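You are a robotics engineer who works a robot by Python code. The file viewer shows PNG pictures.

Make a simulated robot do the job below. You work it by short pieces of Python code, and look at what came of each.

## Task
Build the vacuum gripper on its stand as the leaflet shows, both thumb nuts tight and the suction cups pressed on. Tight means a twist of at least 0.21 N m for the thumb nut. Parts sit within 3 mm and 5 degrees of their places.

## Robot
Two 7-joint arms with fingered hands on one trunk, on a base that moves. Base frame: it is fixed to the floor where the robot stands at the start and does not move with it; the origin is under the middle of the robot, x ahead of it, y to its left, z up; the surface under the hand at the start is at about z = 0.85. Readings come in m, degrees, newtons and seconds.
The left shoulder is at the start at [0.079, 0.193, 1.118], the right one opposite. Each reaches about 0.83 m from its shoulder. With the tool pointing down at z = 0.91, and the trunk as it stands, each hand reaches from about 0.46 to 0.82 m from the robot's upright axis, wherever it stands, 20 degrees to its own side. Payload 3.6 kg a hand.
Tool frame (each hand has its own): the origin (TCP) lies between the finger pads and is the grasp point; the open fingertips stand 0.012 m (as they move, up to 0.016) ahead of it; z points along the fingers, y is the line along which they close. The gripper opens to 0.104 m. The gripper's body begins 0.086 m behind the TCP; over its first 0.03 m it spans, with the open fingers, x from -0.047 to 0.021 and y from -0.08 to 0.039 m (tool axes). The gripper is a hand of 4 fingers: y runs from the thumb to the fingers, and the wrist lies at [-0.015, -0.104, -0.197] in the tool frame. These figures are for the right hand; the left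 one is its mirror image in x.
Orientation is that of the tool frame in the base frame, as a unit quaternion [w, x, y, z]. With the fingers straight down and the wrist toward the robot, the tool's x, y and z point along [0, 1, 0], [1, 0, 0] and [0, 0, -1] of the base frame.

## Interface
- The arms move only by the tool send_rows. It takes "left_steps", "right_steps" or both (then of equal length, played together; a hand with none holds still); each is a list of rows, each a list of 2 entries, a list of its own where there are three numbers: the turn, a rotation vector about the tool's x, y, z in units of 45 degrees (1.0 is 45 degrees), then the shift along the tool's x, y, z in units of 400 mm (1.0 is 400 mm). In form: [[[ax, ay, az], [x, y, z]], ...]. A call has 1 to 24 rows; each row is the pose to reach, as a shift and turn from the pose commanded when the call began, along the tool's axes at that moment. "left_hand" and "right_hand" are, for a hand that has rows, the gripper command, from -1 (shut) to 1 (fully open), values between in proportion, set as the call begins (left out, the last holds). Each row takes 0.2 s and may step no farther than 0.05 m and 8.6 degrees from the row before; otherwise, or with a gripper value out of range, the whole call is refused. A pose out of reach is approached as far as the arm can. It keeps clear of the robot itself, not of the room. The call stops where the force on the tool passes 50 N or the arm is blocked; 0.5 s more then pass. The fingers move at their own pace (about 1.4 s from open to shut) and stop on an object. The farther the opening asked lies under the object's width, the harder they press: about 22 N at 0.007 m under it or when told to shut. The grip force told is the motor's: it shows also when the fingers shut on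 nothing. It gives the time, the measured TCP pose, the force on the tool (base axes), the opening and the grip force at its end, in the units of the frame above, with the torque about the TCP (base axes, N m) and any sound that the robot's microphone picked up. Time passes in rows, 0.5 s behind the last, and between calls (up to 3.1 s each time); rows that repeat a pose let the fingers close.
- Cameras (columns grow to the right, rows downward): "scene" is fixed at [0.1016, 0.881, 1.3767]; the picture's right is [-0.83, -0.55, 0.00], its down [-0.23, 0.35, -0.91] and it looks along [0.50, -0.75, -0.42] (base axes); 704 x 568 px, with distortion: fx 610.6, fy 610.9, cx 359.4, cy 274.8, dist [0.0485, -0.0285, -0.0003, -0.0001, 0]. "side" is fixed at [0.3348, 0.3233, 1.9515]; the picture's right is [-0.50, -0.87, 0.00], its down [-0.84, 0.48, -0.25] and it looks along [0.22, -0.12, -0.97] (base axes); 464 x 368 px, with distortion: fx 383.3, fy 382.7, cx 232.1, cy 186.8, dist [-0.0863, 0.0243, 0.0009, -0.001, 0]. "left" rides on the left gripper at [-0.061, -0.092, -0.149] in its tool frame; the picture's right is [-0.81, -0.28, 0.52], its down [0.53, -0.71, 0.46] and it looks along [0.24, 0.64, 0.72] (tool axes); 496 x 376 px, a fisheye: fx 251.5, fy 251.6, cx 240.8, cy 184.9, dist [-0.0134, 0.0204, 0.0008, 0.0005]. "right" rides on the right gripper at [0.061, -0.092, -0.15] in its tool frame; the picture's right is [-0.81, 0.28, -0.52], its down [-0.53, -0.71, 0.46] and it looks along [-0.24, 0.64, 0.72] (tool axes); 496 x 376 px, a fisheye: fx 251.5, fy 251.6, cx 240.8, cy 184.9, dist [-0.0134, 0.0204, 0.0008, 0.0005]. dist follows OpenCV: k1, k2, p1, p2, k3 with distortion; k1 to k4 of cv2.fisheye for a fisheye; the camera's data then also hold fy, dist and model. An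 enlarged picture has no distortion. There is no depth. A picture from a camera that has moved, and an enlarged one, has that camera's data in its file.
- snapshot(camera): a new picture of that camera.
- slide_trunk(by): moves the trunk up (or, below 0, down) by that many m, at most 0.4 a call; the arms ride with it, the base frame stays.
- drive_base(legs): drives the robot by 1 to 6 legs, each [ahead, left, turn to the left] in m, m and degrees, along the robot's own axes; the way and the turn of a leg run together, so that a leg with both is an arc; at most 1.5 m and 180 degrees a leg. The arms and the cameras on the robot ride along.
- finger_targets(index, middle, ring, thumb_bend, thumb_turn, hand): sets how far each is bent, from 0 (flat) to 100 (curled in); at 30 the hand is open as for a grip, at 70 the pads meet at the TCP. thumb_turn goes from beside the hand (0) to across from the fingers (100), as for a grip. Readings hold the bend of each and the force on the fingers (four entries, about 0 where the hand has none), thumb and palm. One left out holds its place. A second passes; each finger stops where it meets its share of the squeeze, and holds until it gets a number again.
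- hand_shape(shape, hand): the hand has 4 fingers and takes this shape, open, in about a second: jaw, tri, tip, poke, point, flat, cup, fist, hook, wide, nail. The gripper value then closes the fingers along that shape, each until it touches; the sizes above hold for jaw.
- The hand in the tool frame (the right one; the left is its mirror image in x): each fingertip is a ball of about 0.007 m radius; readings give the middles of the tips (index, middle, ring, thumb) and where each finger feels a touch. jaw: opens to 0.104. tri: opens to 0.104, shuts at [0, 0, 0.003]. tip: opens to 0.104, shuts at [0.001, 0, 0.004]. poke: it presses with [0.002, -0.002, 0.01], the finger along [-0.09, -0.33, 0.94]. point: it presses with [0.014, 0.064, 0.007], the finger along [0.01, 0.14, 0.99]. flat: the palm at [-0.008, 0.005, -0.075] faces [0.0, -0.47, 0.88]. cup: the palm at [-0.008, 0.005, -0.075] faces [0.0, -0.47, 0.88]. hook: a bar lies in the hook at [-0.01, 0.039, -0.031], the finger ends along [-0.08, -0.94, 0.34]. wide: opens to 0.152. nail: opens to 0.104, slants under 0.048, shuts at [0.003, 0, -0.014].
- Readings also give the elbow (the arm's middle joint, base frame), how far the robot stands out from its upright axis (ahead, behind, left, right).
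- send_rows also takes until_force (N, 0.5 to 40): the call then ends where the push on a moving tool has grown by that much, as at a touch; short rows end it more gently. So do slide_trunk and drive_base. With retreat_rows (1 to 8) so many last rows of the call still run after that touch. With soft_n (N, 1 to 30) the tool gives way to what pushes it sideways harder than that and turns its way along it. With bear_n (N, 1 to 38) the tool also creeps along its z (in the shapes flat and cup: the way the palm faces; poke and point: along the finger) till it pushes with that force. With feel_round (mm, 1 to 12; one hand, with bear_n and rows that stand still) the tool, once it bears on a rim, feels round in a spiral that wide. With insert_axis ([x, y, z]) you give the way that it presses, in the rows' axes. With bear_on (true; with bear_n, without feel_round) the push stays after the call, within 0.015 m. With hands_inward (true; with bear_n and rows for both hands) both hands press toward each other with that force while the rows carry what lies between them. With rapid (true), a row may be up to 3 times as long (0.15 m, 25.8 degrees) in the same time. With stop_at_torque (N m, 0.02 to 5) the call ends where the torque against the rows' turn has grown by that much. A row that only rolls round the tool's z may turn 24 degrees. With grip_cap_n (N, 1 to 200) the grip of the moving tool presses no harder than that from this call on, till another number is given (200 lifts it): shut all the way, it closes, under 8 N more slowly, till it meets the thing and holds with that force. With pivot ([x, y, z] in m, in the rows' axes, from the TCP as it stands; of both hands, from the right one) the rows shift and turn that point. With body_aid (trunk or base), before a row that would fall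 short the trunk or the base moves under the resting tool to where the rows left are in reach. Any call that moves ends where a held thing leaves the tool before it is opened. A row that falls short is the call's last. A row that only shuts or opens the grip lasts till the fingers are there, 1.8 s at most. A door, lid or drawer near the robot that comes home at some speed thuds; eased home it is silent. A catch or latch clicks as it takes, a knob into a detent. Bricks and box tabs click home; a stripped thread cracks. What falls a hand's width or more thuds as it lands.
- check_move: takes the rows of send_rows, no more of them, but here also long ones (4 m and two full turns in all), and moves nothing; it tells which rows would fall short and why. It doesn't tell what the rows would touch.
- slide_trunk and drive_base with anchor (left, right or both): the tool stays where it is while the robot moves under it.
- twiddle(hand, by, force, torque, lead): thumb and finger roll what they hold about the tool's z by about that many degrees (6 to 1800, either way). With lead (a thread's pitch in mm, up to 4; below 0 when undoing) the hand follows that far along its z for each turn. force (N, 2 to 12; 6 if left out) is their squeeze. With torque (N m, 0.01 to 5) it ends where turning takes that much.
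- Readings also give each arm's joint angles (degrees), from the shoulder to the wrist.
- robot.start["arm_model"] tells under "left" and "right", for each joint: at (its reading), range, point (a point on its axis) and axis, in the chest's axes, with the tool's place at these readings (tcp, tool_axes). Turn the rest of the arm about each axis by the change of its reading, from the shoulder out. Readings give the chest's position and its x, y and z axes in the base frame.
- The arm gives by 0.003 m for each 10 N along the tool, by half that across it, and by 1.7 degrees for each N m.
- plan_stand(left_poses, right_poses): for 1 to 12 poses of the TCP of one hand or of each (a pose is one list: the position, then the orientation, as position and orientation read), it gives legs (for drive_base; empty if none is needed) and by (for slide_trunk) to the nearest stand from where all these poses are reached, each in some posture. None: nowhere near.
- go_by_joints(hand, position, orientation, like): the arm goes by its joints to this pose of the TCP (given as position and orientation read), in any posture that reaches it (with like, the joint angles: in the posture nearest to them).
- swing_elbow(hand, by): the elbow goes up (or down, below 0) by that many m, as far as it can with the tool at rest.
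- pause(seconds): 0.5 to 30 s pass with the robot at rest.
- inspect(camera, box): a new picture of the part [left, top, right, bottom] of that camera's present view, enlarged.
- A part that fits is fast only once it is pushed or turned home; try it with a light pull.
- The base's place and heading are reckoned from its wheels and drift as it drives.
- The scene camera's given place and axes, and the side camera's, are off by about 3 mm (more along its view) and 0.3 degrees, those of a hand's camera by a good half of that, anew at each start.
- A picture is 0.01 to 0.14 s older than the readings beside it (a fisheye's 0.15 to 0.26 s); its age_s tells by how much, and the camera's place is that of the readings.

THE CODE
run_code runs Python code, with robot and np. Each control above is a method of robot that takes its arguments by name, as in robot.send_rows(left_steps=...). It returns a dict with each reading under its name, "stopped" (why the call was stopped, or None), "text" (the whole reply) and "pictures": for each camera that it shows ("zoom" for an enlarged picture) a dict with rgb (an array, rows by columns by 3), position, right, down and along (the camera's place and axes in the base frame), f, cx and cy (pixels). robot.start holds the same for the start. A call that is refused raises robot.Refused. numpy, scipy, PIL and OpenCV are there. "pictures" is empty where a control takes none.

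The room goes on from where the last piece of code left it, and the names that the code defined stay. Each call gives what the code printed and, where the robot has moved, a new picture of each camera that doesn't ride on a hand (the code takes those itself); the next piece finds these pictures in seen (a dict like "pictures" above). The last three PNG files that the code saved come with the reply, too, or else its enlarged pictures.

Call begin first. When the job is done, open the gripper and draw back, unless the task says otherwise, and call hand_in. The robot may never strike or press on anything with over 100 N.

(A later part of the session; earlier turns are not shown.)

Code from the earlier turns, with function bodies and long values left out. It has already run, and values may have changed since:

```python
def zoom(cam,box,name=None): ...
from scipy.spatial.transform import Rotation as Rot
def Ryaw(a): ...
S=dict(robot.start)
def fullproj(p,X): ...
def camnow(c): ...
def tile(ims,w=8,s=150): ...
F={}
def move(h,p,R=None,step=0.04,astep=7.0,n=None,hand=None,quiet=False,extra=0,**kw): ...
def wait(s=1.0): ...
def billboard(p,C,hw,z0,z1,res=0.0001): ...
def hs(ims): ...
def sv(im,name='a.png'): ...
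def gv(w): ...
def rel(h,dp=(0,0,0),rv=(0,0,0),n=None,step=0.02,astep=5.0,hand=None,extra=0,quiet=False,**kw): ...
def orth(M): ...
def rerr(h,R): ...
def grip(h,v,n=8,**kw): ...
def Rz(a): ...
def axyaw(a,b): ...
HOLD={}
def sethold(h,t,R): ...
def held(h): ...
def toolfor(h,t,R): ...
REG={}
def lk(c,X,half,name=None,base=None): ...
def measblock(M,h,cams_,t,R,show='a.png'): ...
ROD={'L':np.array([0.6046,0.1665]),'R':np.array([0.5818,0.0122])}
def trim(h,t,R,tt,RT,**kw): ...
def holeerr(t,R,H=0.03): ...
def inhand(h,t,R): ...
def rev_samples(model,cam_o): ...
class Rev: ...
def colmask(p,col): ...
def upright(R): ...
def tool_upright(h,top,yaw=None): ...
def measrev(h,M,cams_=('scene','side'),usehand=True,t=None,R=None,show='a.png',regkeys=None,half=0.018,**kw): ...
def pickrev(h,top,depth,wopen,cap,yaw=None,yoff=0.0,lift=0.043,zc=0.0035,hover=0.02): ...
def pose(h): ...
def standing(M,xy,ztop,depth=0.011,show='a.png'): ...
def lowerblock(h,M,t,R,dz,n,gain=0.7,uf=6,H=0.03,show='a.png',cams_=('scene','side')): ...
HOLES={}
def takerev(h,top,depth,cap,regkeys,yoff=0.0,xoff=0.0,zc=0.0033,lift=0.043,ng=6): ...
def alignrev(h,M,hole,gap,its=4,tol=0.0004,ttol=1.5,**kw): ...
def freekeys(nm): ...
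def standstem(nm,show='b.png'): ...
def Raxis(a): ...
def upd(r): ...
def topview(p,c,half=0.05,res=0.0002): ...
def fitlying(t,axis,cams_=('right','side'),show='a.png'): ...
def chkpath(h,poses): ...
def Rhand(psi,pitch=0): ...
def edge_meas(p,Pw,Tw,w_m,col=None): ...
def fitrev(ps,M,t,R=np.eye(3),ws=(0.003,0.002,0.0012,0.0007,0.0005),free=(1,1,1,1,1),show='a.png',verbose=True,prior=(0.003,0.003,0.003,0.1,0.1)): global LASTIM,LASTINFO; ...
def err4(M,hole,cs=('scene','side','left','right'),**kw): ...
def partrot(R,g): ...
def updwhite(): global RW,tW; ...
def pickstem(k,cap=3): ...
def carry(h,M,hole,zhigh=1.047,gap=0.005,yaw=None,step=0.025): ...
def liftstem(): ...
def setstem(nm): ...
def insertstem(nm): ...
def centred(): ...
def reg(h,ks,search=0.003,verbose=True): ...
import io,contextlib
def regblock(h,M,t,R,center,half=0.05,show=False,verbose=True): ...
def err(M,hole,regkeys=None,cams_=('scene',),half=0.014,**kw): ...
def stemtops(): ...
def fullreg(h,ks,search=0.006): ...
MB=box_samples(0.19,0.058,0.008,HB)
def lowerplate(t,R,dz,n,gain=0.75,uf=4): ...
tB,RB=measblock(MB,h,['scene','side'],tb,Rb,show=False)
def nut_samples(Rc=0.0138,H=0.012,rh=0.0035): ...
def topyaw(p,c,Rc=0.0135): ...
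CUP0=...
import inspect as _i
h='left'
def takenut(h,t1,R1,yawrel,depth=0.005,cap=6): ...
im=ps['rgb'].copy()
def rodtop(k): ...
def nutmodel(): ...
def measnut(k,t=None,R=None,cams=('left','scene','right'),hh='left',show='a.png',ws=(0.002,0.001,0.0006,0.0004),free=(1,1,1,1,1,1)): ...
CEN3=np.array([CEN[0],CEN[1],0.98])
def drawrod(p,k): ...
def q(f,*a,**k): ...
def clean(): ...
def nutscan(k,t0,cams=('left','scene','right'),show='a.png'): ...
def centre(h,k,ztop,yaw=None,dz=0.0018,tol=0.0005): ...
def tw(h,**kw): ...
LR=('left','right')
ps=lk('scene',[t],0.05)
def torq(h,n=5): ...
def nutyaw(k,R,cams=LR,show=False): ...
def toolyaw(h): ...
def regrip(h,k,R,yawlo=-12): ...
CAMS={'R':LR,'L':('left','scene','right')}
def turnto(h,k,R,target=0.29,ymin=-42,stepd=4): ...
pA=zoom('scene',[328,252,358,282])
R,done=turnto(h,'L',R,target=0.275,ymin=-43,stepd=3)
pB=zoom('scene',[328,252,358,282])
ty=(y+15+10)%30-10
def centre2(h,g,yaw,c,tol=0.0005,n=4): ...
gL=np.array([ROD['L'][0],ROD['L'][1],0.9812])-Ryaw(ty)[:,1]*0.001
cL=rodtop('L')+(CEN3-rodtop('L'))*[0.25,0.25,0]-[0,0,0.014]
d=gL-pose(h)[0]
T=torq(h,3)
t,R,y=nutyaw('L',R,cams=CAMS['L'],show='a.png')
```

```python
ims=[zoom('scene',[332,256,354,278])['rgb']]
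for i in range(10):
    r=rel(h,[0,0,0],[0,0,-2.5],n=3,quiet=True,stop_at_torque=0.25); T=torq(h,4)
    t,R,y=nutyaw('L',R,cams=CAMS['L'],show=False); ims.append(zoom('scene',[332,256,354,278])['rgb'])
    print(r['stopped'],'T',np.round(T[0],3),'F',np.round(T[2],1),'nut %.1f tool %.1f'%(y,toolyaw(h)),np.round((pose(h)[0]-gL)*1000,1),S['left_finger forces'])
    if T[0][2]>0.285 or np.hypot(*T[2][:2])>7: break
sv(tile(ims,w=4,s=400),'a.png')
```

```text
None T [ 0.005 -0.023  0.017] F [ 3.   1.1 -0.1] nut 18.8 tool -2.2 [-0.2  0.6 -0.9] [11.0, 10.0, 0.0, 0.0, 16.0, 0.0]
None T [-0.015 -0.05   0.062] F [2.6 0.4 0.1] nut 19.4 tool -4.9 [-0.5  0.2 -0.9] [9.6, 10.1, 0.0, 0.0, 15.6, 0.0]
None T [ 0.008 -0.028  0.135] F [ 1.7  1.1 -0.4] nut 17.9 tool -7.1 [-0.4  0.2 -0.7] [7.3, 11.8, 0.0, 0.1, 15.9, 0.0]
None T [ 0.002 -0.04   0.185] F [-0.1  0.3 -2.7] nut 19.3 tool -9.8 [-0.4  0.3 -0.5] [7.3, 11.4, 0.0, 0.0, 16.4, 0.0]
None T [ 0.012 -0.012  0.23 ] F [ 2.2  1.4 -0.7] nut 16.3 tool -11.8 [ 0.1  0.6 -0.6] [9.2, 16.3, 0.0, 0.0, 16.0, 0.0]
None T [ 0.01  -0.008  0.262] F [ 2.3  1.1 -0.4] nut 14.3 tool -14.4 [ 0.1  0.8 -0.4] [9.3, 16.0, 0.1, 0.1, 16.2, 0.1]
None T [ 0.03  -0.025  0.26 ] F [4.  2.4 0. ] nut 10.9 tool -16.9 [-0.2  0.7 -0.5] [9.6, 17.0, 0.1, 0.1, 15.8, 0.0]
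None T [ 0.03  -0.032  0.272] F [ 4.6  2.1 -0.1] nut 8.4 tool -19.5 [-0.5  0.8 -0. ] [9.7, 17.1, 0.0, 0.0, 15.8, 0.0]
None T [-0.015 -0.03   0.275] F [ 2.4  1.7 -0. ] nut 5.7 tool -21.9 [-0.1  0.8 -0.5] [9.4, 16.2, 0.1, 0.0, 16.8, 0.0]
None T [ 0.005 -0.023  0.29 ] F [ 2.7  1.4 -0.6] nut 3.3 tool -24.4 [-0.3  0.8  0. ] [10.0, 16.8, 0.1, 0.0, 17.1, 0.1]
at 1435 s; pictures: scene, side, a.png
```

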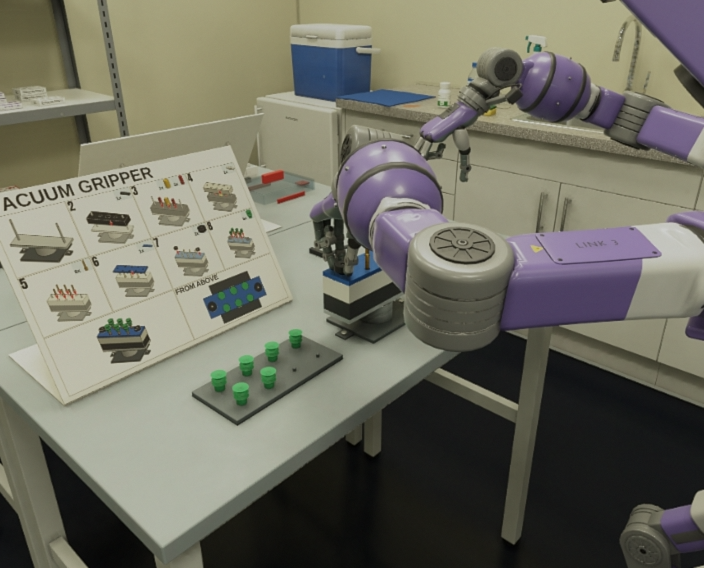

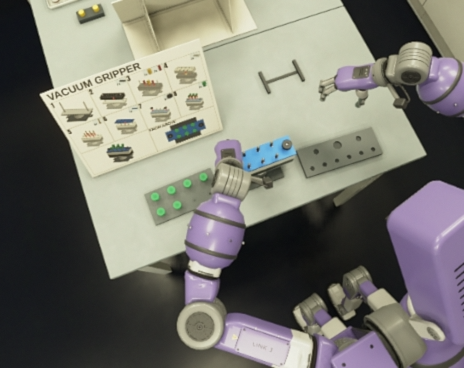

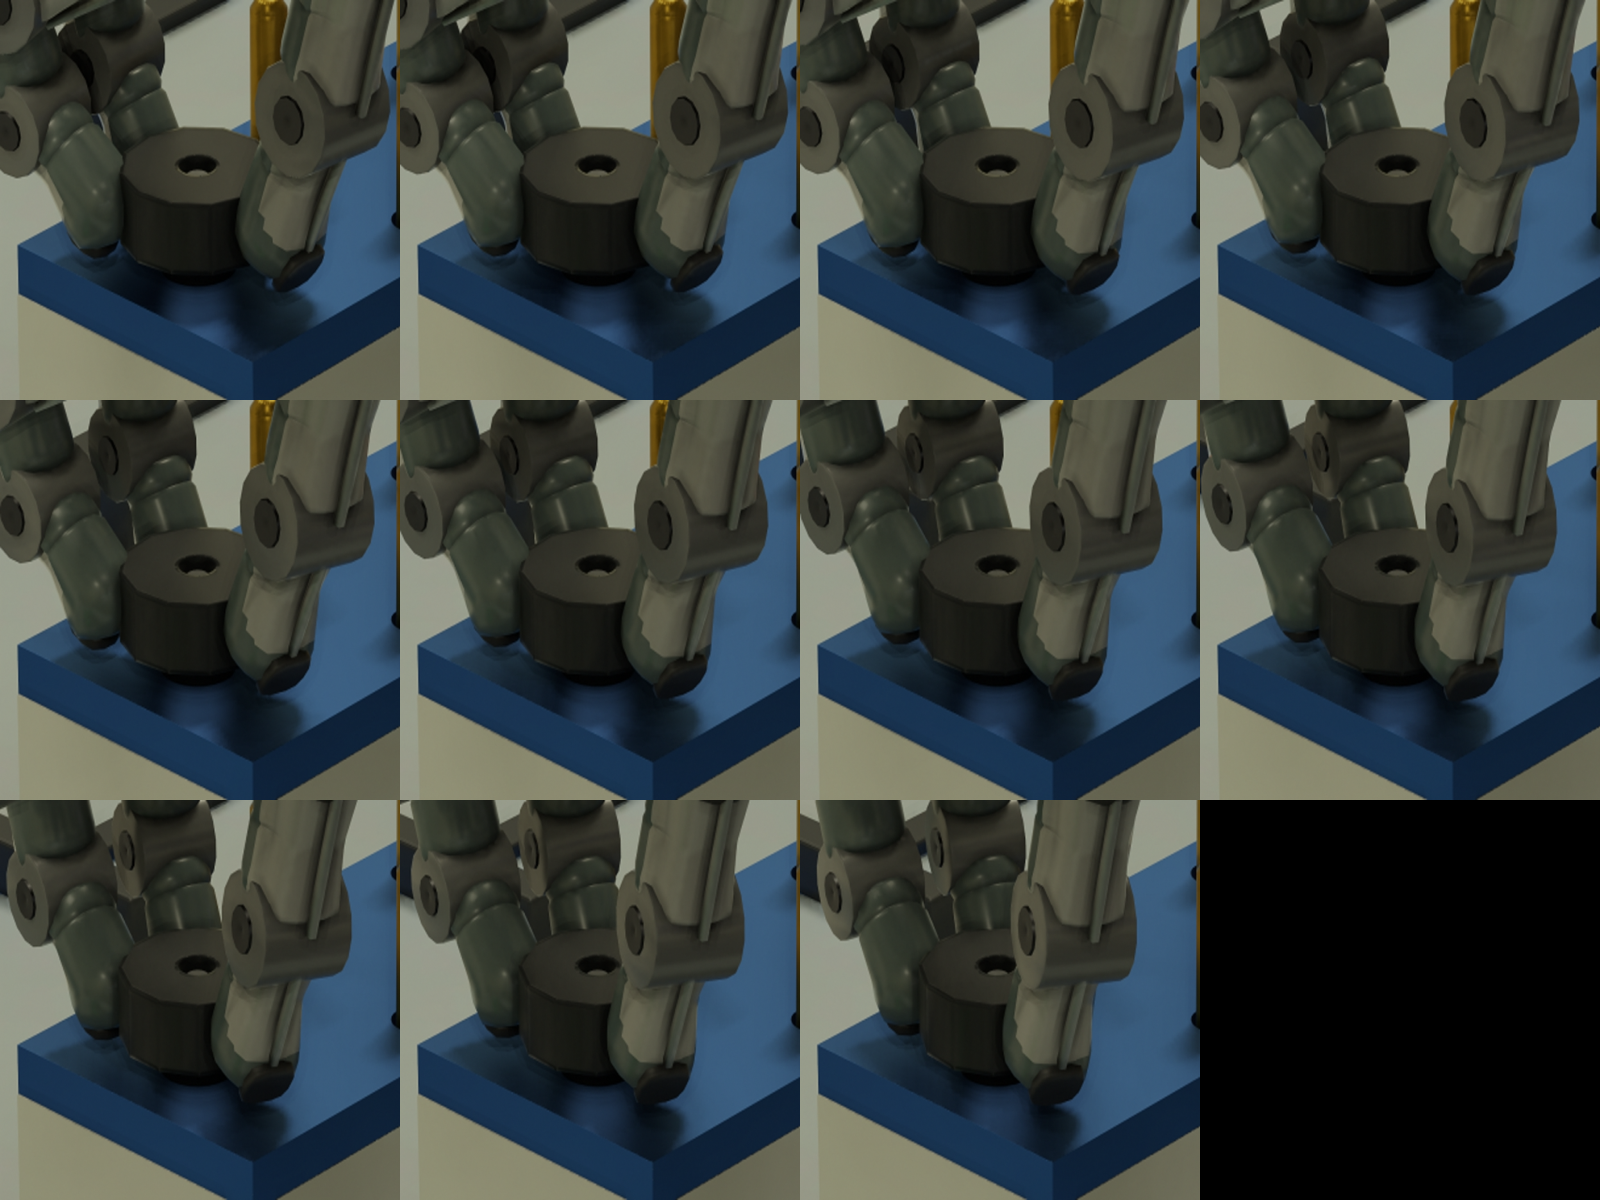

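```python
rel(h,[0,0,0],[0,0,4],n=3,quiet=True); print(np.round(torq(h,2)[0],3)); grip(h,gv(0.034),n=4); wait(0.5)
r=rel(h,[0,0,0.02],n=5,until_force=3,quiet=True); r=rel(h,[0,0,0.025],n=2,quiet=True)
r=move(h,[0.60,0.25,1.03],0.0,step=0.03); wait(1.0)
t,R=nutscan('L',np.array([ROD['L'][0],ROD['L'][1],0.9823]),cams=('scene','right','left'),show='a.png'); NL=(t.copy(),R.copy())
t,R=nutscan('R',np.array([ROD['R'][0],ROD['R'][1],0.9823]),cams=('right','left','side'),show='b.png'); NR=(t.copy(),R.copy())
```

```text
[ 0.025 -0.05   0.21 ]
left t=1439.3 stop=None p=[0.6039 0.1655 0.9806] F=[1.1, 0.5, -0.2] T=[-0.01, -0.01, 0.01] w=0.0339 gf=0.1 ff [0.1, 0.1, 0.0, 0.0, 0.1, 0.0]
left t=1443.2 stop=None p=[0.5998 0.251  1.0304] F=[0.5, -0.5, -1.2] T=[0.02, -0.06, 0.0] w=0.0339 gf=0.0 err 0.9mm 0.56deg
    fit [0.6047 0.1667 0.9822] eul zyx [32.16  0.65  0.85] [('scene', 140, 0.079), ('right', 126, 0.142), ('left', 128, 0.101)]
bottom rel rod top mm [ -0.22   0.32 -13.76] gap to plate -0.19 tilt [ 1.   -0.37] yaw 2.2
    fit [0.5818 0.0124 0.9825] eul zyx [6.68 1.39 0.41] [('right', 133, 0.111), ('left', 94, 0.075), ('side', 109, 0.163)]
bottom rel rod top mm [ -0.44   0.27 -13.54] gap to plate 0.03 tilt [ 1.43 -0.24] yaw 6.7
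at 1444 s; pictures: scene, side, a.png, b.png
```

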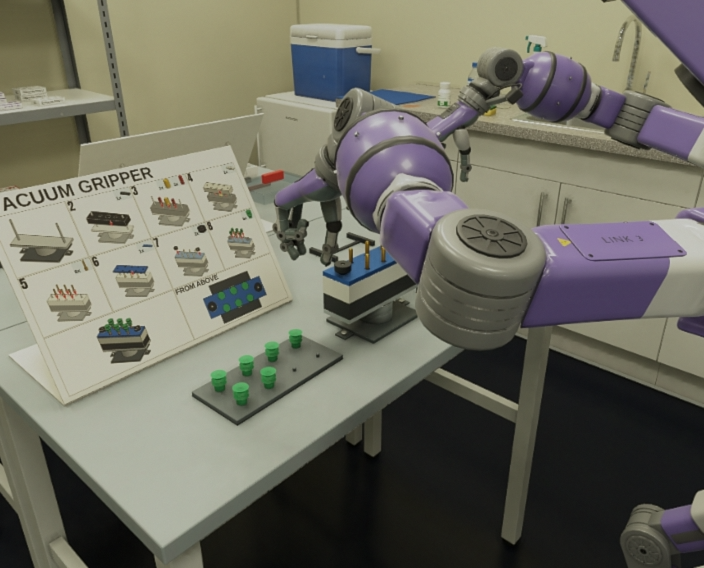

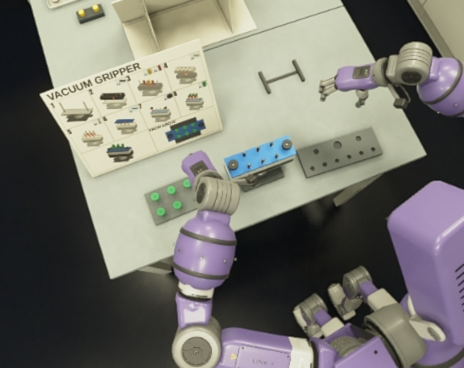

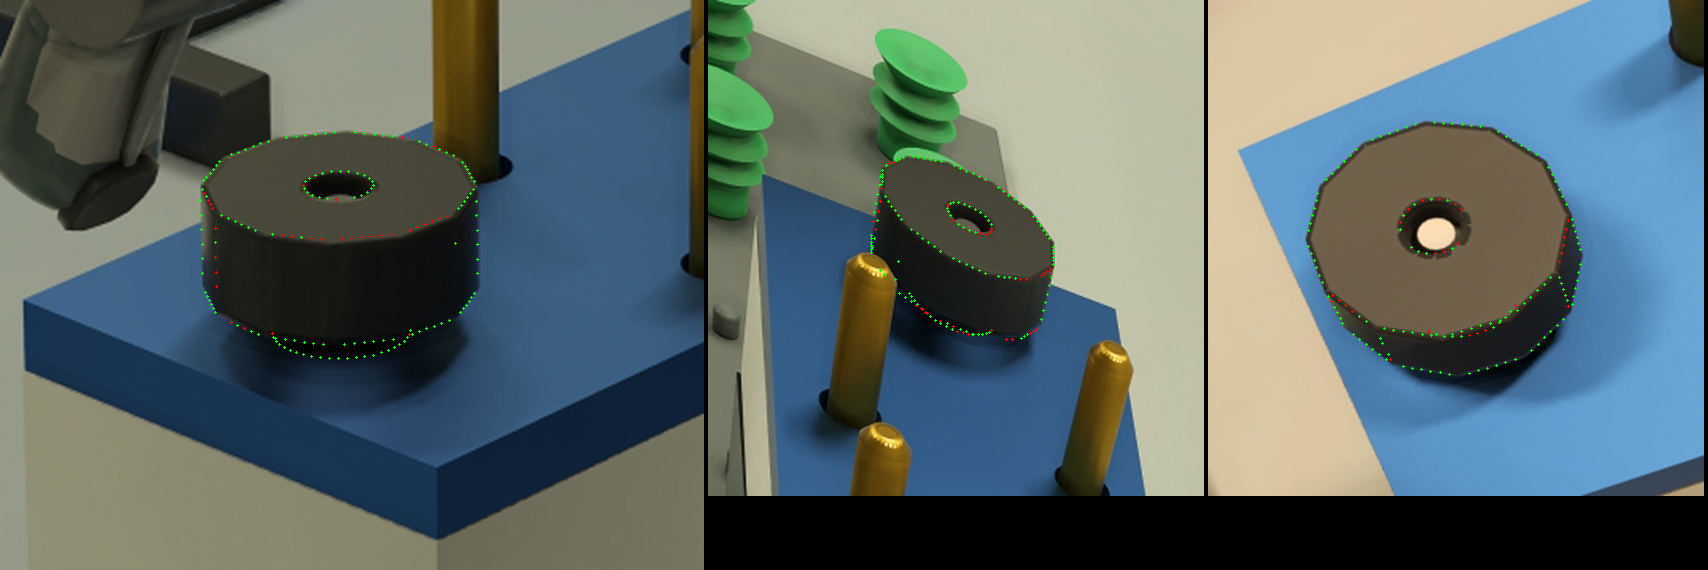

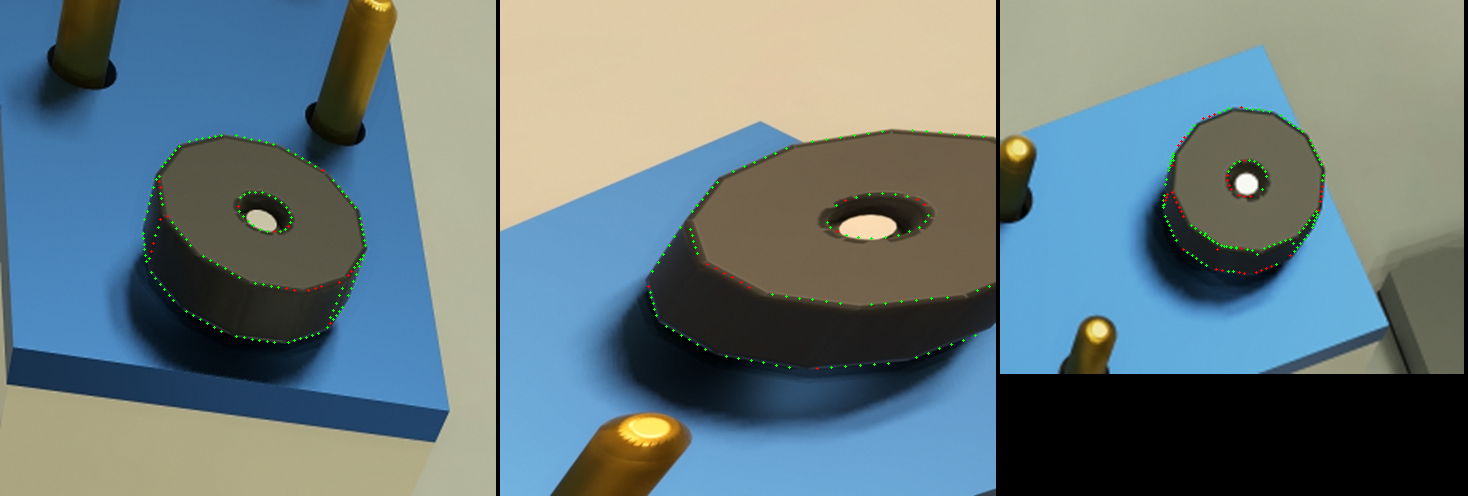

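```python
ty=-8.5
r=move(h,[ROD['R'][0],ROD['R'][1],1.03],ty,step=0.03,hand=gv(0.038)); r=move(h,[ROD['R'][0],ROD['R'][1],1.003],ty,step=0.012); wait(0.8)
t,R=nutscan('R',np.array([ROD['R'][0],ROD['R'][1],0.9823]),cams=LR,show=False)
gR=np.array([ROD['R'][0],ROD['R'][1],0.9812])-Ryaw(ty)[:,1]*0.0006; cR=rodtop('R')+(CEN3-rodtop('R'))*[0.25,0.25,0]-[0,0,0.014]
d=gR-pose(h)[0]
rel(h,[d[0],d[1],d[2]*0.3],n=3,quiet=True); r=rel(h,[0,0,d[2]*0.7+0.0008],n=6,until_force=3); wait(0.8)
centre2(h,gR,ty,cR,tol=0.0007)
BX=np.array(fullproj(camnow('right'),np.array([ROD['R'][0],ROD['R'][1],0.978]))); box=[BX[0]-26,BX[1]-26,BX[0]+26,BX[1]+26]
ims=[zoom('right',box)['rgb']]
grip(h,-1,n=8,grip_cap_n=10); grip(h,-1,n=5,grip_cap_n=18); print(S.get('left_touch')); T=torq(h,3); print('gripped',np.round(T[0],3),np.round(T[2],1))
ims.append(zoom('right',box)['rgb'])
for i in range(11):
    r=rel(h,[0,0,0],[0,0,-2.5],n=3,quiet=True,stop_at_torque=0.25); T=torq(h,4)
    t,R,y=nutyaw('R',R,cams=LR,show=False); ims.append(zoom('right',box)['rgb'])
    print(r['stopped'],'T',np.round(T[0],3),'F',np.round(T[2],1),'nut %.1f tool %.1f'%(y,toolyaw(h)),np.round((pose(h)[0]-gR)*1000,1),S['left_finger forces'])
    if T[0][2]>0.285 or np.hypot(*T[2][:2])>7: break
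sv(tile(ims,w=4,s=400),'a.png')
```

```text
left t=1446.3 stop=None p=[0.5828 0.0117 1.0312] F=[0.0, 0.2, -0.2] T=[0.0, -0.03, 0.05] w=0.0372 gf=0.1 err 1.6mm 0.38deg
left t=1447.3 stop=None p=[0.5817 0.0139 1.0019] F=[-0.3, 1.3, 0.3] T=[-0.03, -0.01, -0.04] w=0.0372 gf=0.0 err 1.5mm 0.37deg
    fit [0.5815 0.0124 0.9825] eul zyx [ 8.39 -0.07 -0.92] [('left', 135, 0.064), ('right', 131, 0.074)]
bottom rel rod top mm [ -0.24  -0.04 -13.49] gap to plate 0.08 tilt [-0.2  0.9] yaw 8.4
left t=1450.6 stop=None p=[0.5819 0.0116 0.9803] F=[-0.1, 0.7, 1.1] T=[0.06, -0.01, -0.03] w=0.0372 gf=0.0
  centre err [ 0.6  -0.21  0.23] [-0.04 -0.26  0.23]
left t=1454.0 stop=None p=[0.5817 0.0117 0.9803] F=[-0.7, 0.2, 0.1] T=[0.02, 0.0, -0.05] w=0.0192 gf=9.9 ff [4.0, 4.1, 0.1, 0.1, 9.0, 0.0]
left t=1455.1 stop=None p=[0.5818 0.0118 0.9804] F=[-0.5, 0.0, 0.2] T=[-0.02, -0.04, 0.0] w=0.0165 gf=18.1 ff [8.7, 7.3, 0.0, 0.1, 16.3, 0.1]
[[-0.0081, 0.0112, 0.0034], [0.0066, 0.0103, 0.0036], None, [-0.0008, -0.015, 0.0022]]
gripped [-0.003 -0.027 -0.04 ] [-0.2  0.4  0.1]
None T [-0.002 -0.005 -0.018] F [0.7 0.6 0.4] nut 8.9 tool -11.0 [1.1 0.4 0.4] [10.2, 8.2, 0.0, 0.1, 16.6, 0.0]
None T [ 0.008 -0.068  0.07 ] F [ 1.4  2.2 -0.3] nut 8.6 tool -13.3 [0.7 0.6 0.6] [10.9, 8.1, 0.0, 0.0, 16.8, 0.0]
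None T [ 0.    -0.07   0.145] F [2.8 1.6 0.2] nut 5.3 tool -15.8 [0.8 0.8 0.2] [11.7, 8.6, 0.0, 0.0, 16.2, 0.1]
None T [ 0.015 -0.025  0.188] F [ 1.2  2.2 -0.3] nut 8.2 tool -18.0 [1.2 0.7 0.6] [11.8, 9.2, 0.0, 0.0, 16.8, 0.0]
None T [ 0.02  -0.022  0.248] F [ 2.6  1.8 -0. ] nut 8.0 tool -20.5 [1.3 0.8 0.4] [11.3, 9.9, 0.0, 0.0, 15.6, 0.1]
None T [ 0.038 -0.025  0.272] F [3.9 3.1 0.1] nut 7.3 tool -22.9 [1.2 0.9 0.5] [12.0, 10.1, 0.0, 0.0, 15.5, 0.1]
None T [ 0.023 -0.015  0.305] F [4.4 2.8 0. ] nut 7.3 tool -25.5 [1.2 1.4 0.6] [12.9, 10.2, 0.0, 0.0, 15.7, 0.1]
at 1477 s; pictures: scene, side, a.png
```

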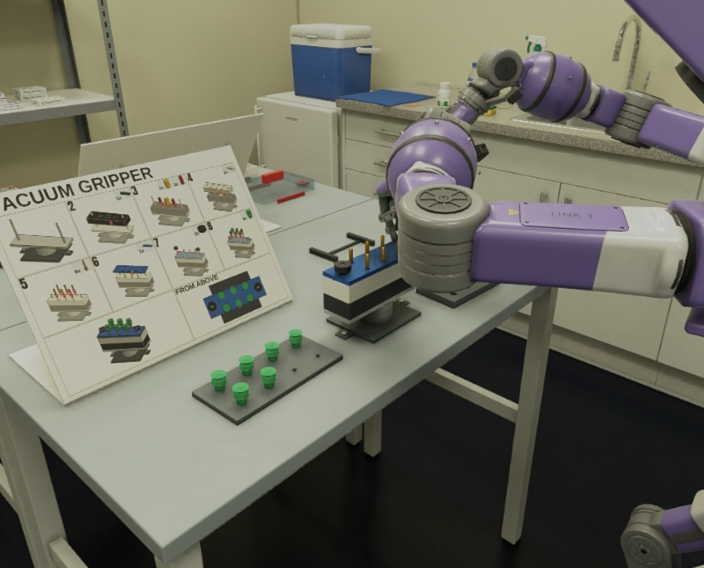

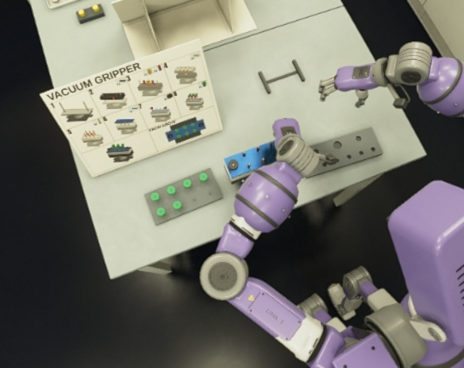

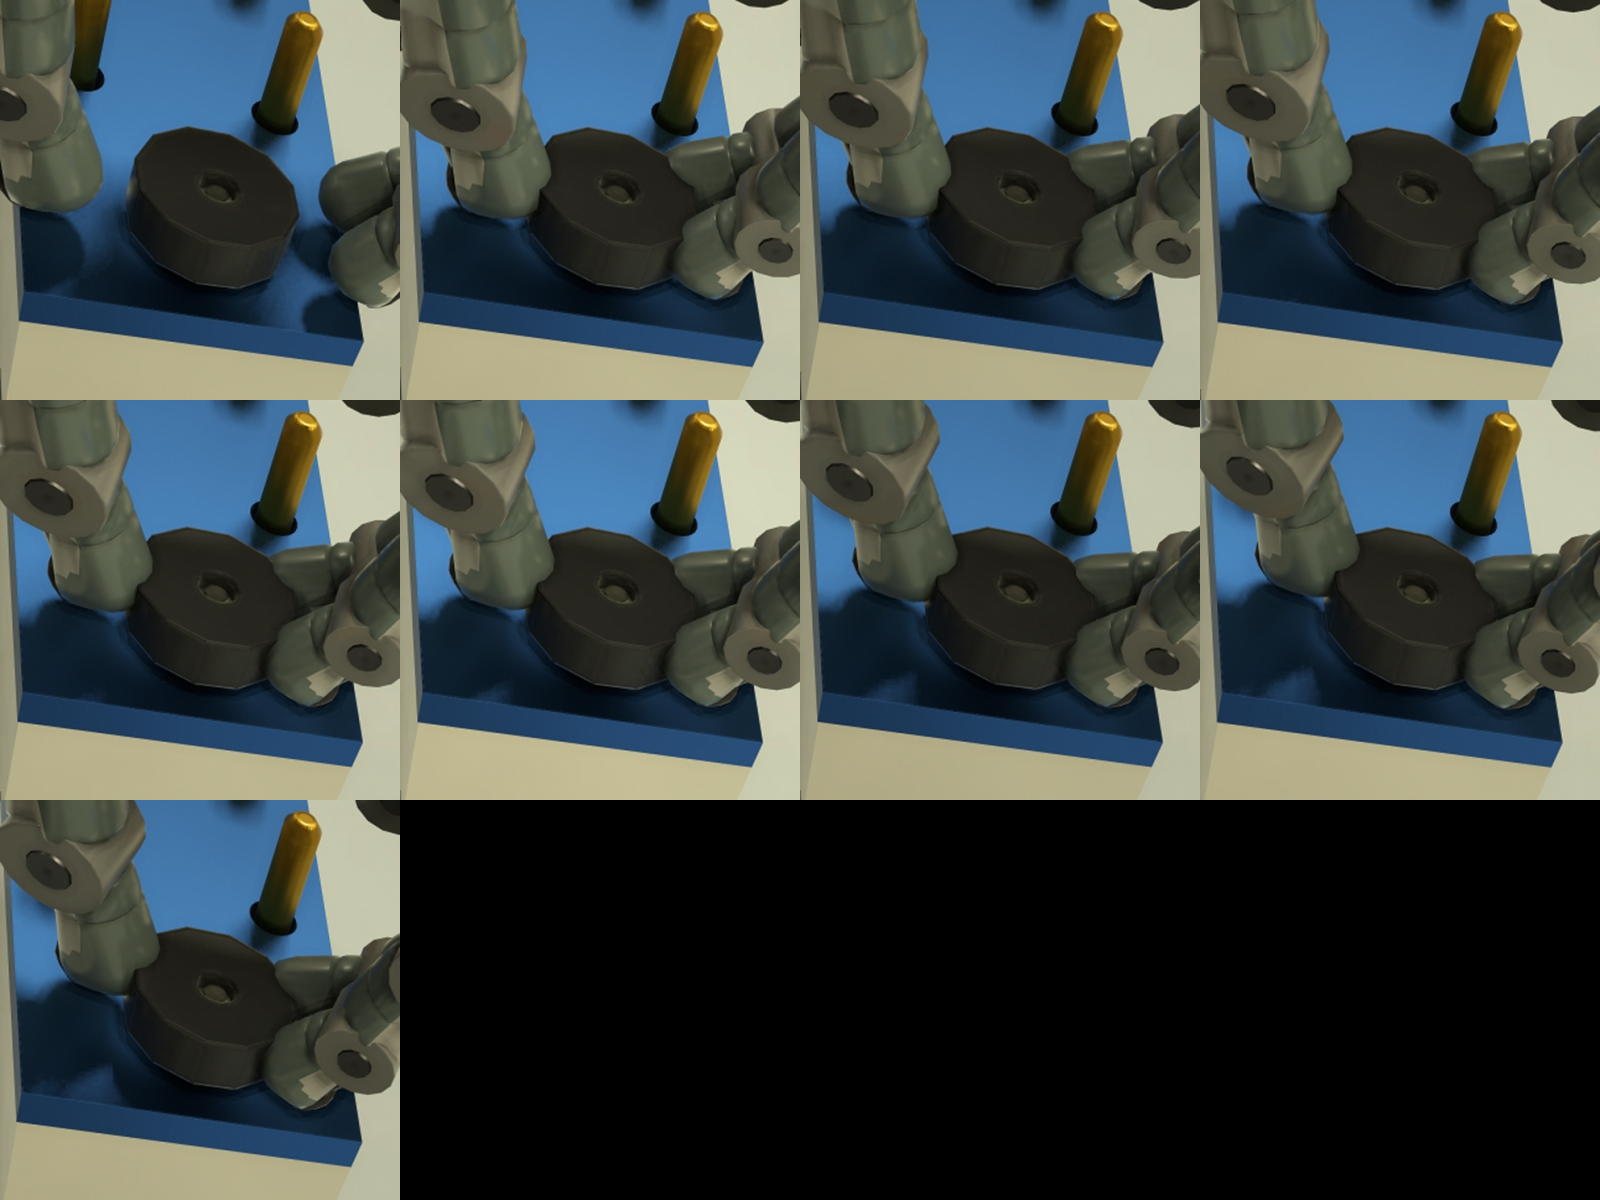

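```python
rel(h,[0,0,0],[0,0,7],n=4,quiet=True); print(np.round(torq(h,2)[0],3)); grip(h,-1,n=3,grip_cap_n=6); grip(h,gv(0.034),n=4); wait(0.5)
r=rel(h,[0,0,0.02],n=5,until_force=3,quiet=True); r=rel(h,[0,0,0.03],n=2,quiet=True)
r=move(h,[0.642,0.245,1.03],-7.0,step=0.03); wait(1.0)
t,R=nutscan('R',np.array([ROD['R'][0],ROD['R'][1],0.9823]),cams=('right','side'),show=False); NR=(t.copy(),R.copy())
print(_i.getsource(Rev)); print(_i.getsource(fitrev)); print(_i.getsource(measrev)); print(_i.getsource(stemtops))
ps=lk('scene',[np.array(CUP0['c4'])-[0,0,0.012]],0.02); im,s,zs,e=billboard(ps,CUP0['c4'],0.015,0.85,0.893,res=0.00005); sv(hs([ps['rgb'],im]),'a.png')
```

```text
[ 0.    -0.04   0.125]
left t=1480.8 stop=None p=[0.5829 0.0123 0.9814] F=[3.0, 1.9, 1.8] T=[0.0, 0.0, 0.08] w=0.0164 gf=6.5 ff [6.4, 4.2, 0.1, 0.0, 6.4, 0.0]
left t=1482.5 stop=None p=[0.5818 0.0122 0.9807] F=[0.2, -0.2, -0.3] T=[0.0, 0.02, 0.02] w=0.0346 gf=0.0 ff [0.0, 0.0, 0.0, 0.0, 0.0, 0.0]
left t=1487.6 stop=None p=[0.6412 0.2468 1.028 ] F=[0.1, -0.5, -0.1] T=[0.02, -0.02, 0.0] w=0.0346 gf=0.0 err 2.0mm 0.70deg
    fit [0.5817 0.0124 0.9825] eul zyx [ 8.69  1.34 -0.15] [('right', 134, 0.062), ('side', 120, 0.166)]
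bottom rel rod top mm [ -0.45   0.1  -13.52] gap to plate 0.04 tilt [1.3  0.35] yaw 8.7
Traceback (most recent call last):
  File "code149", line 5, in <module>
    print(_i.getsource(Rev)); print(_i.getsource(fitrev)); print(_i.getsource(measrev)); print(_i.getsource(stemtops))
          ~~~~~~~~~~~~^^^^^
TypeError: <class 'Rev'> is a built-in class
at 1489 s; pictures: scene, side, 4446_zoom.png, 4448_zoom.png, 4449_zoom.png
```

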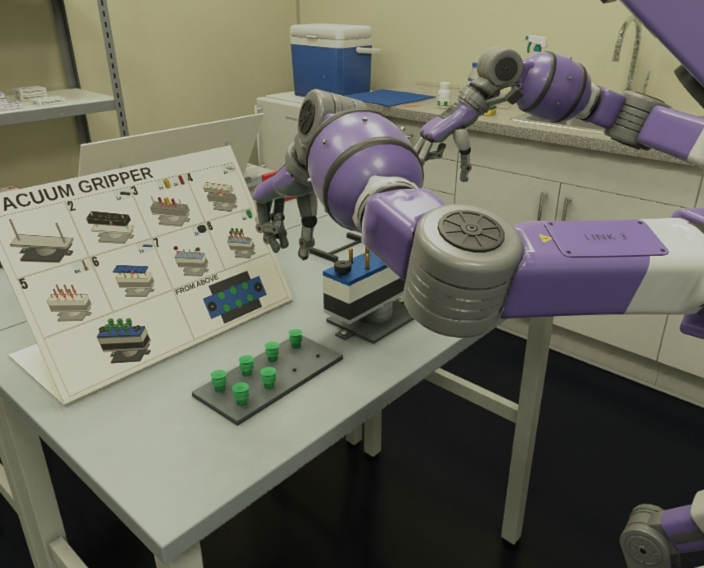

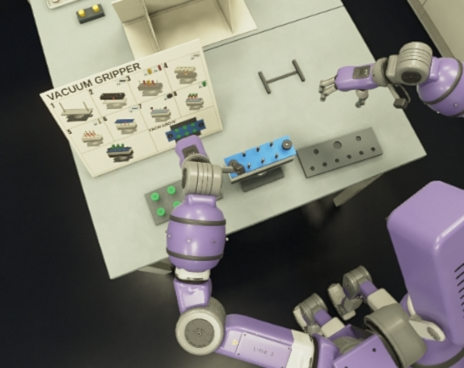

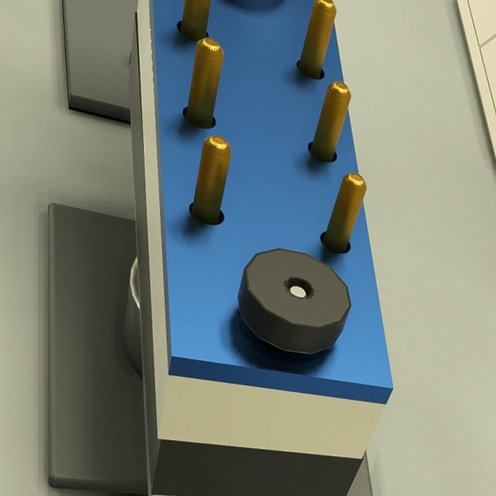

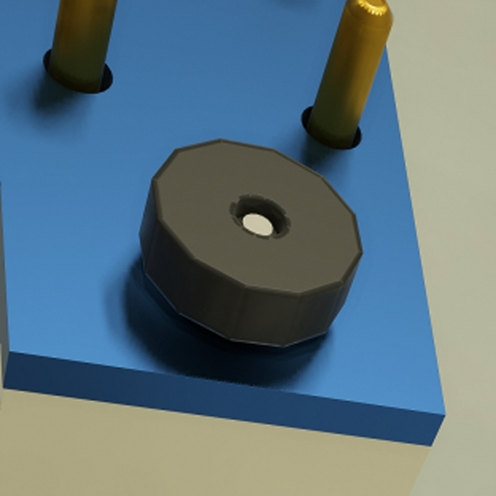

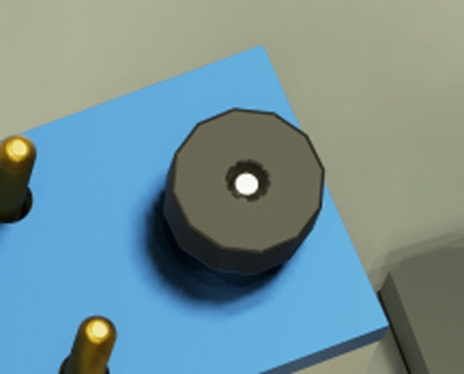

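```python
ps=lk('scene',[np.array(CUP0['c4'])-[0,0,0.012]],0.02); im,s,zs,e=billboard(ps,CUP0['c4'],0.015,0.85,0.893,res=0.00005); sv(hs([ps['rgb'],im]),'a.png')
```

```text
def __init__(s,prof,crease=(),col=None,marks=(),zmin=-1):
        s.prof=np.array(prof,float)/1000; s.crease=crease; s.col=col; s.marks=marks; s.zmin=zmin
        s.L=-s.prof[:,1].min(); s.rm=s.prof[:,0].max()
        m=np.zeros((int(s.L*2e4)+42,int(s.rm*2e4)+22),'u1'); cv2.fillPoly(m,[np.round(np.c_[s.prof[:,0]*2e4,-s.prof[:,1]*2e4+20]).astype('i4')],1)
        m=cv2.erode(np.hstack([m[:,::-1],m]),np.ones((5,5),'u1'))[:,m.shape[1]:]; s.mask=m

at 1489 s; pictures: a.png
```

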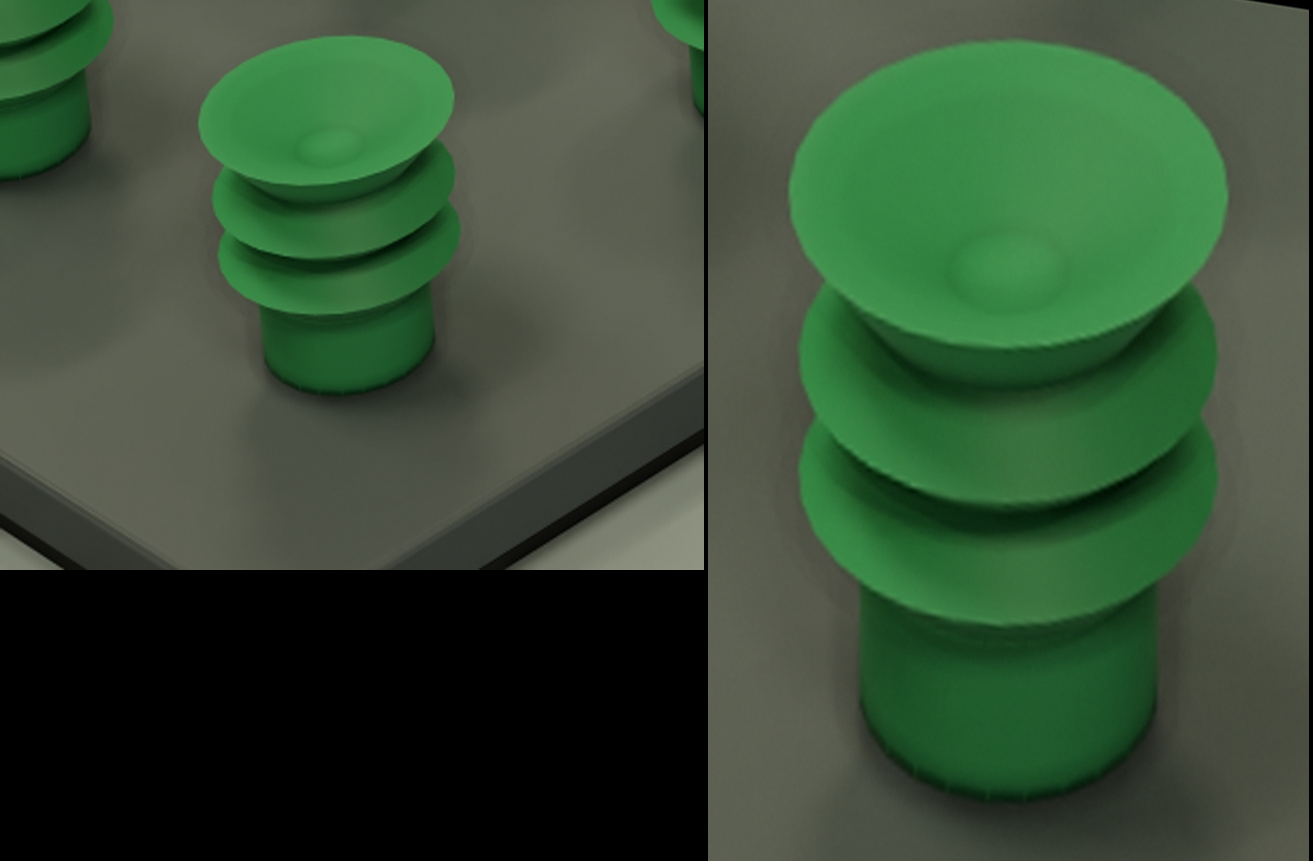

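```python
MC=Rev([(0,0),(10.95,0),(7.5,-5),(10.45,-8.1),(7.5,-11),(10.45,-14.1),(7.45,-17),(7.45,-25.1),(0,-25.1)],crease=(1,3,5),col='green')
c=np.array(CUP0['c4']); t,R=fitrev([lk('scene',[c-[0,0,0.012]],0.022),lk('side',[c-[0,0,0.012]],0.022)],MC,c,show='b.png')
print(HOLES)
c=np.array(CUP0['c3'])
print(chkpath(h,[(c+[0,0,0.03],Ryaw(-7)),(c-[0,0,0.01],Ryaw(-7))]))
r=move(h,c+[0,0,0.035],-7.0,step=0.025,hand=gv(0.030)); wait(1.0)
ST=stemtops()
print(S['left_fingertips'])
pl=lk('left',[c],0.05); ps=lk('scene',[c+[0,0,0.02]],0.05); sv(hs([pl['rgb'],ps['rgb']]),'a.png')
```

```text
rev top [0.6121 0.3996 0.8834] bot [0.6122 0.3996 0.8583] axis [-0.0018  0.0003  1.    ] [('scene', 269, 282, 0.02), ('side', 144, 158, 0.05)]
{'fr': array([0.6056, 0.0474, 0.9586]), 'nr': array([0.5699, 0.0526, 0.9586]), 'fm': array([0.6114, 0.087 , 0.9585]), 'nm': array([0.5757, 0.0922, 0.9585]), 'fl': array([0.6172, 0.1265, 0.9585]), 'nl': array([0.5815, 0.1318, 0.9585])}
every row is in reach
left fingertips at the last pose, as now bent (base frame): [[0.665, 0.234, 0.87], [0.667, 0.251, 0.87], [0.639, 0.271, 0.93], [0.618, 0.248, 0.871]]
left t=1490.1 stop=None p=[0.6415 0.2443 0.9183] F=[-0.8, -0.1, 0.9] T=[0.01, 0.0, 0.01] w=0.0312 gf=0.1 err 0.9mm 0.29deg
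fr [-1.18  0.43 33.  ] 1.82 0.7111111111111111
nr [-1.44  0.63 33.  ] 1.84 0.7888888888888889
fm [-1.25 -0.18 33.  ] 1.89 0.8666666666666667
nm [-0.85  0.6  33.  ] 1.87 0.7888888888888889
fl [-1.05  0.4  33.  ] 1.9 0.9111111111111111
nl [-0.56 -0.04 33.  ] 1.96 0.8
[[-0.0088, 0.022, 0.0035], [0.0078, 0.0219, 0.0043], [0.0242, -0.0071, -0.0546], [0.0, -0.0229, 0.0035]]
at 1491 s; pictures: scene, side, b.png, a.png
```

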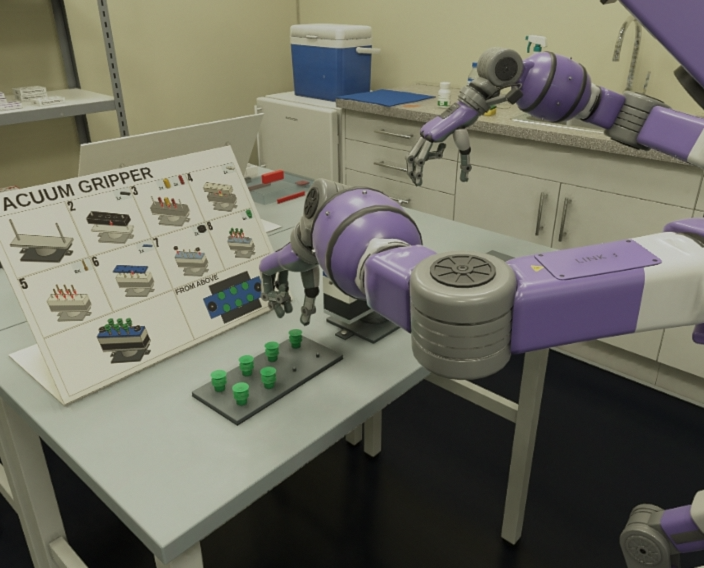

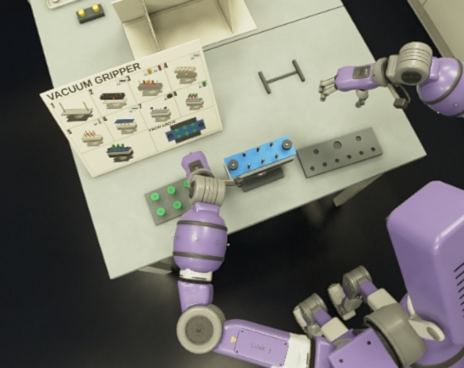

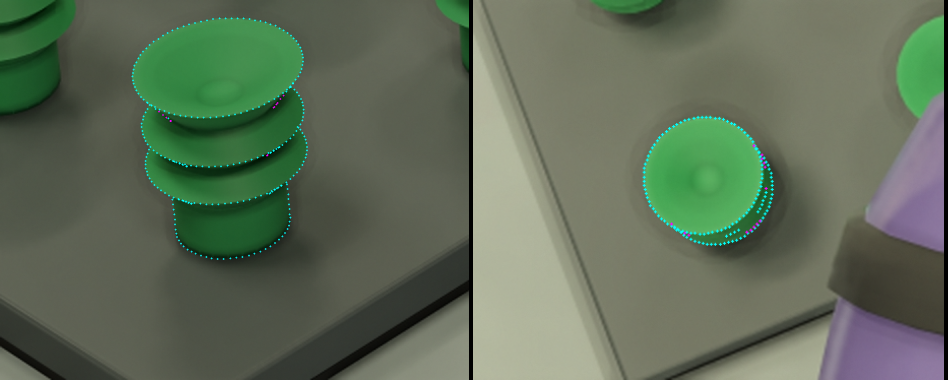

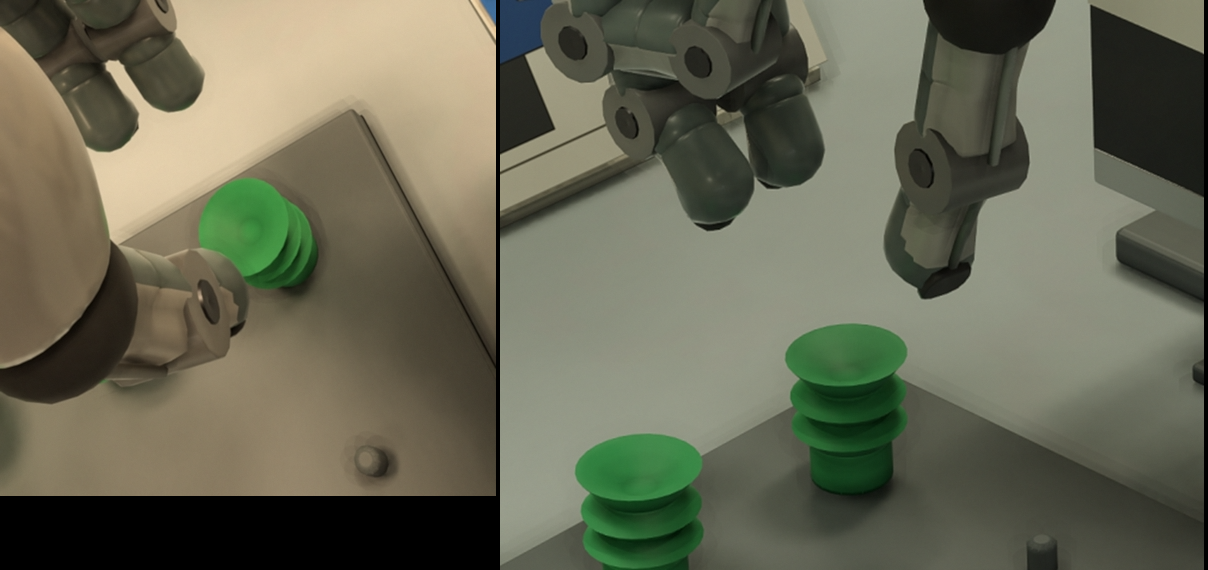

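```python
def regcup(h,c):
    REG.pop(h,None); p=lk(h,[c-[0,0,0.01]],0.025)
    t,_=fitrev([p],MC,c,ws=(0.0025,0.0015,0.0008,0.0004),free=(1,1,1,0,0),show=False,verbose=False,prior=(0.0003,0.0003,0.0003,1,1))
    REG[h]=(S['t'],c-t); return c-t
def gocup(h,key,yaw=-7.0,depth=0.011):
    c=np.array(CUP0[key]); Rg=Ryaw(yaw); g=c+Rg@[0.0003,-0.001,0]+[0,0,-depth+0.0036]
    e=regcup(h,c); d=g-pose(h)[0]; print('reg',np.round(e*1000,2),LASTINFO,'d',np.round(d*1000,1))
    r=rel(h,[d[0],d[1],d[2]+0.022],n=3,quiet=True,until_force=4); wait(0.7)
    e=regcup(h,c); d=g-pose(h)[0]; print('reg',np.round(e*1000,2),LASTINFO,'d',np.round(d*1000,1))
    r=rel(h,[d[0]*0.8,d[1]*0.8,d[2]],n=6,until_force=3,quiet=True)
    if r['stopped']: return False
    for i in range(3):
        wait(0.7); e=regcup(h,c); d=g-pose(h)[0]; print('  grasp err',np.round(-d*1000,2),rerr(h,Rg),'reg',np.round(e*1000,2),LASTINFO)
        if (np.hypot(*d[:2])<0.0008 and abs(d[2])<0.001) or i==2: break
        rel(h,d*0.75,n=1,quiet=True)
    sethold(h,c,np.eye(3)); return np.hypot(*d[:2])<0.0015
def liftcup(h,key,cap=8):
    grip(h,-1,n=8,grip_cap_n=cap); print(S['left_fingertips'],S.get('left_touch'))
    r=rel(h,[0,0,0.012],n=8,until_force=7)
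    if r['stopped']: return False
    rel(h,[0,0,0.035],n=4,quiet=True); wait(0.9); F.pop(key,None)
    ks=[k for k in F if k[0]=='c']
    if ks: reg(h,ks)
    t,R=held(h); t,R=fitrev([lk(cam,[t,t-R[:,2]*MC.L],0.018) for cam in('scene','left')],MC,t,R,show='a.png'); sethold(h,t,R)
    print('hold',np.round(HOLD[h][0]*1000,1),np.round(np.degrees(HOLD[h][1][:2,2]),1),S.get('left_touch'),S['left_finger forces']); return True
ok=gocup(h,'c3'); print(ok)
c=np.array(CUP0['c3']); ps=lk('scene',[c],0.035); sv(ps['rgb'],'b.png')
if ok: print(liftcup(h,'c3'))
```

```text
reg [-0.53  1.25  0.02] [('left', 170, 176, 0.03)] d [ -0.   -0.2 -42.3]
reg [-1.51  0.43 -0.02] [('left', 156, 165, 0.03)] d [ -0.7   0.7 -23.2]
  grasp err [ 0.47  0.62 -1.02] [ 0.24 -0.05  0.13] reg [-0.59  1.07  1.15] [('left', 205, 213, 0.03)]
  grasp err [0.31 0.57 0.28] [ 0.22 -0.12  0.14] reg [-1.64  1.16 -1.06] [('left', 211, 221, 0.03)]
True
left t=1499.2 stop=None p=[0.6423 0.2458 0.8766] F=[-0.1, -0.3, 0.9] T=[-0.03, -0.01, -0.02] w=0.0142 gf=8.0 ff [4.0, 3.9, 0.0, 0.0, 7.4, 0.0]
[[-0.0099, 0.014, 0.0038], [0.0076, 0.0129, 0.0037], [0.0254, -0.005, -0.0642], [-0.0003, -0.0158, 0.0028]] [[-0.0053, 0.0103, 0.0043], [0.0054, 0.0076, 0.0037], None, [-0.001, -0.011, 0.0026]]
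left t=1501.3 stop=None p=[0.6408 0.2445 0.8883] F=[0.3, -0.9, 0.4] T=[-0.02, 0.01, 0.01] w=0.0142 gf=8.7
reg left [-0.94  0.14 -0.07] 4 res [0.1, 0.03, 0.04, 0.1]
rev top [0.6419 0.2435 0.9307] bot [0.6419 0.2439 0.9056] axis [-0.0006 -0.0131  0.9999] [('scene', 154, 175, 0.08), ('left', 137, 145, 0.03)]
hold [-1.3  1.1 -7.2] [-0.6  0.1] [[-0.0062, 0.01, 0.0046], [0.005, 0.0076, 0.0043], None, [-0.0009, -0.0094, 0.0032]] [4.0, 3.8, 0.0, 0.1, 7.4, 0.1]
True
at 1503 s; pictures: scene, side, b.png, a.png
```

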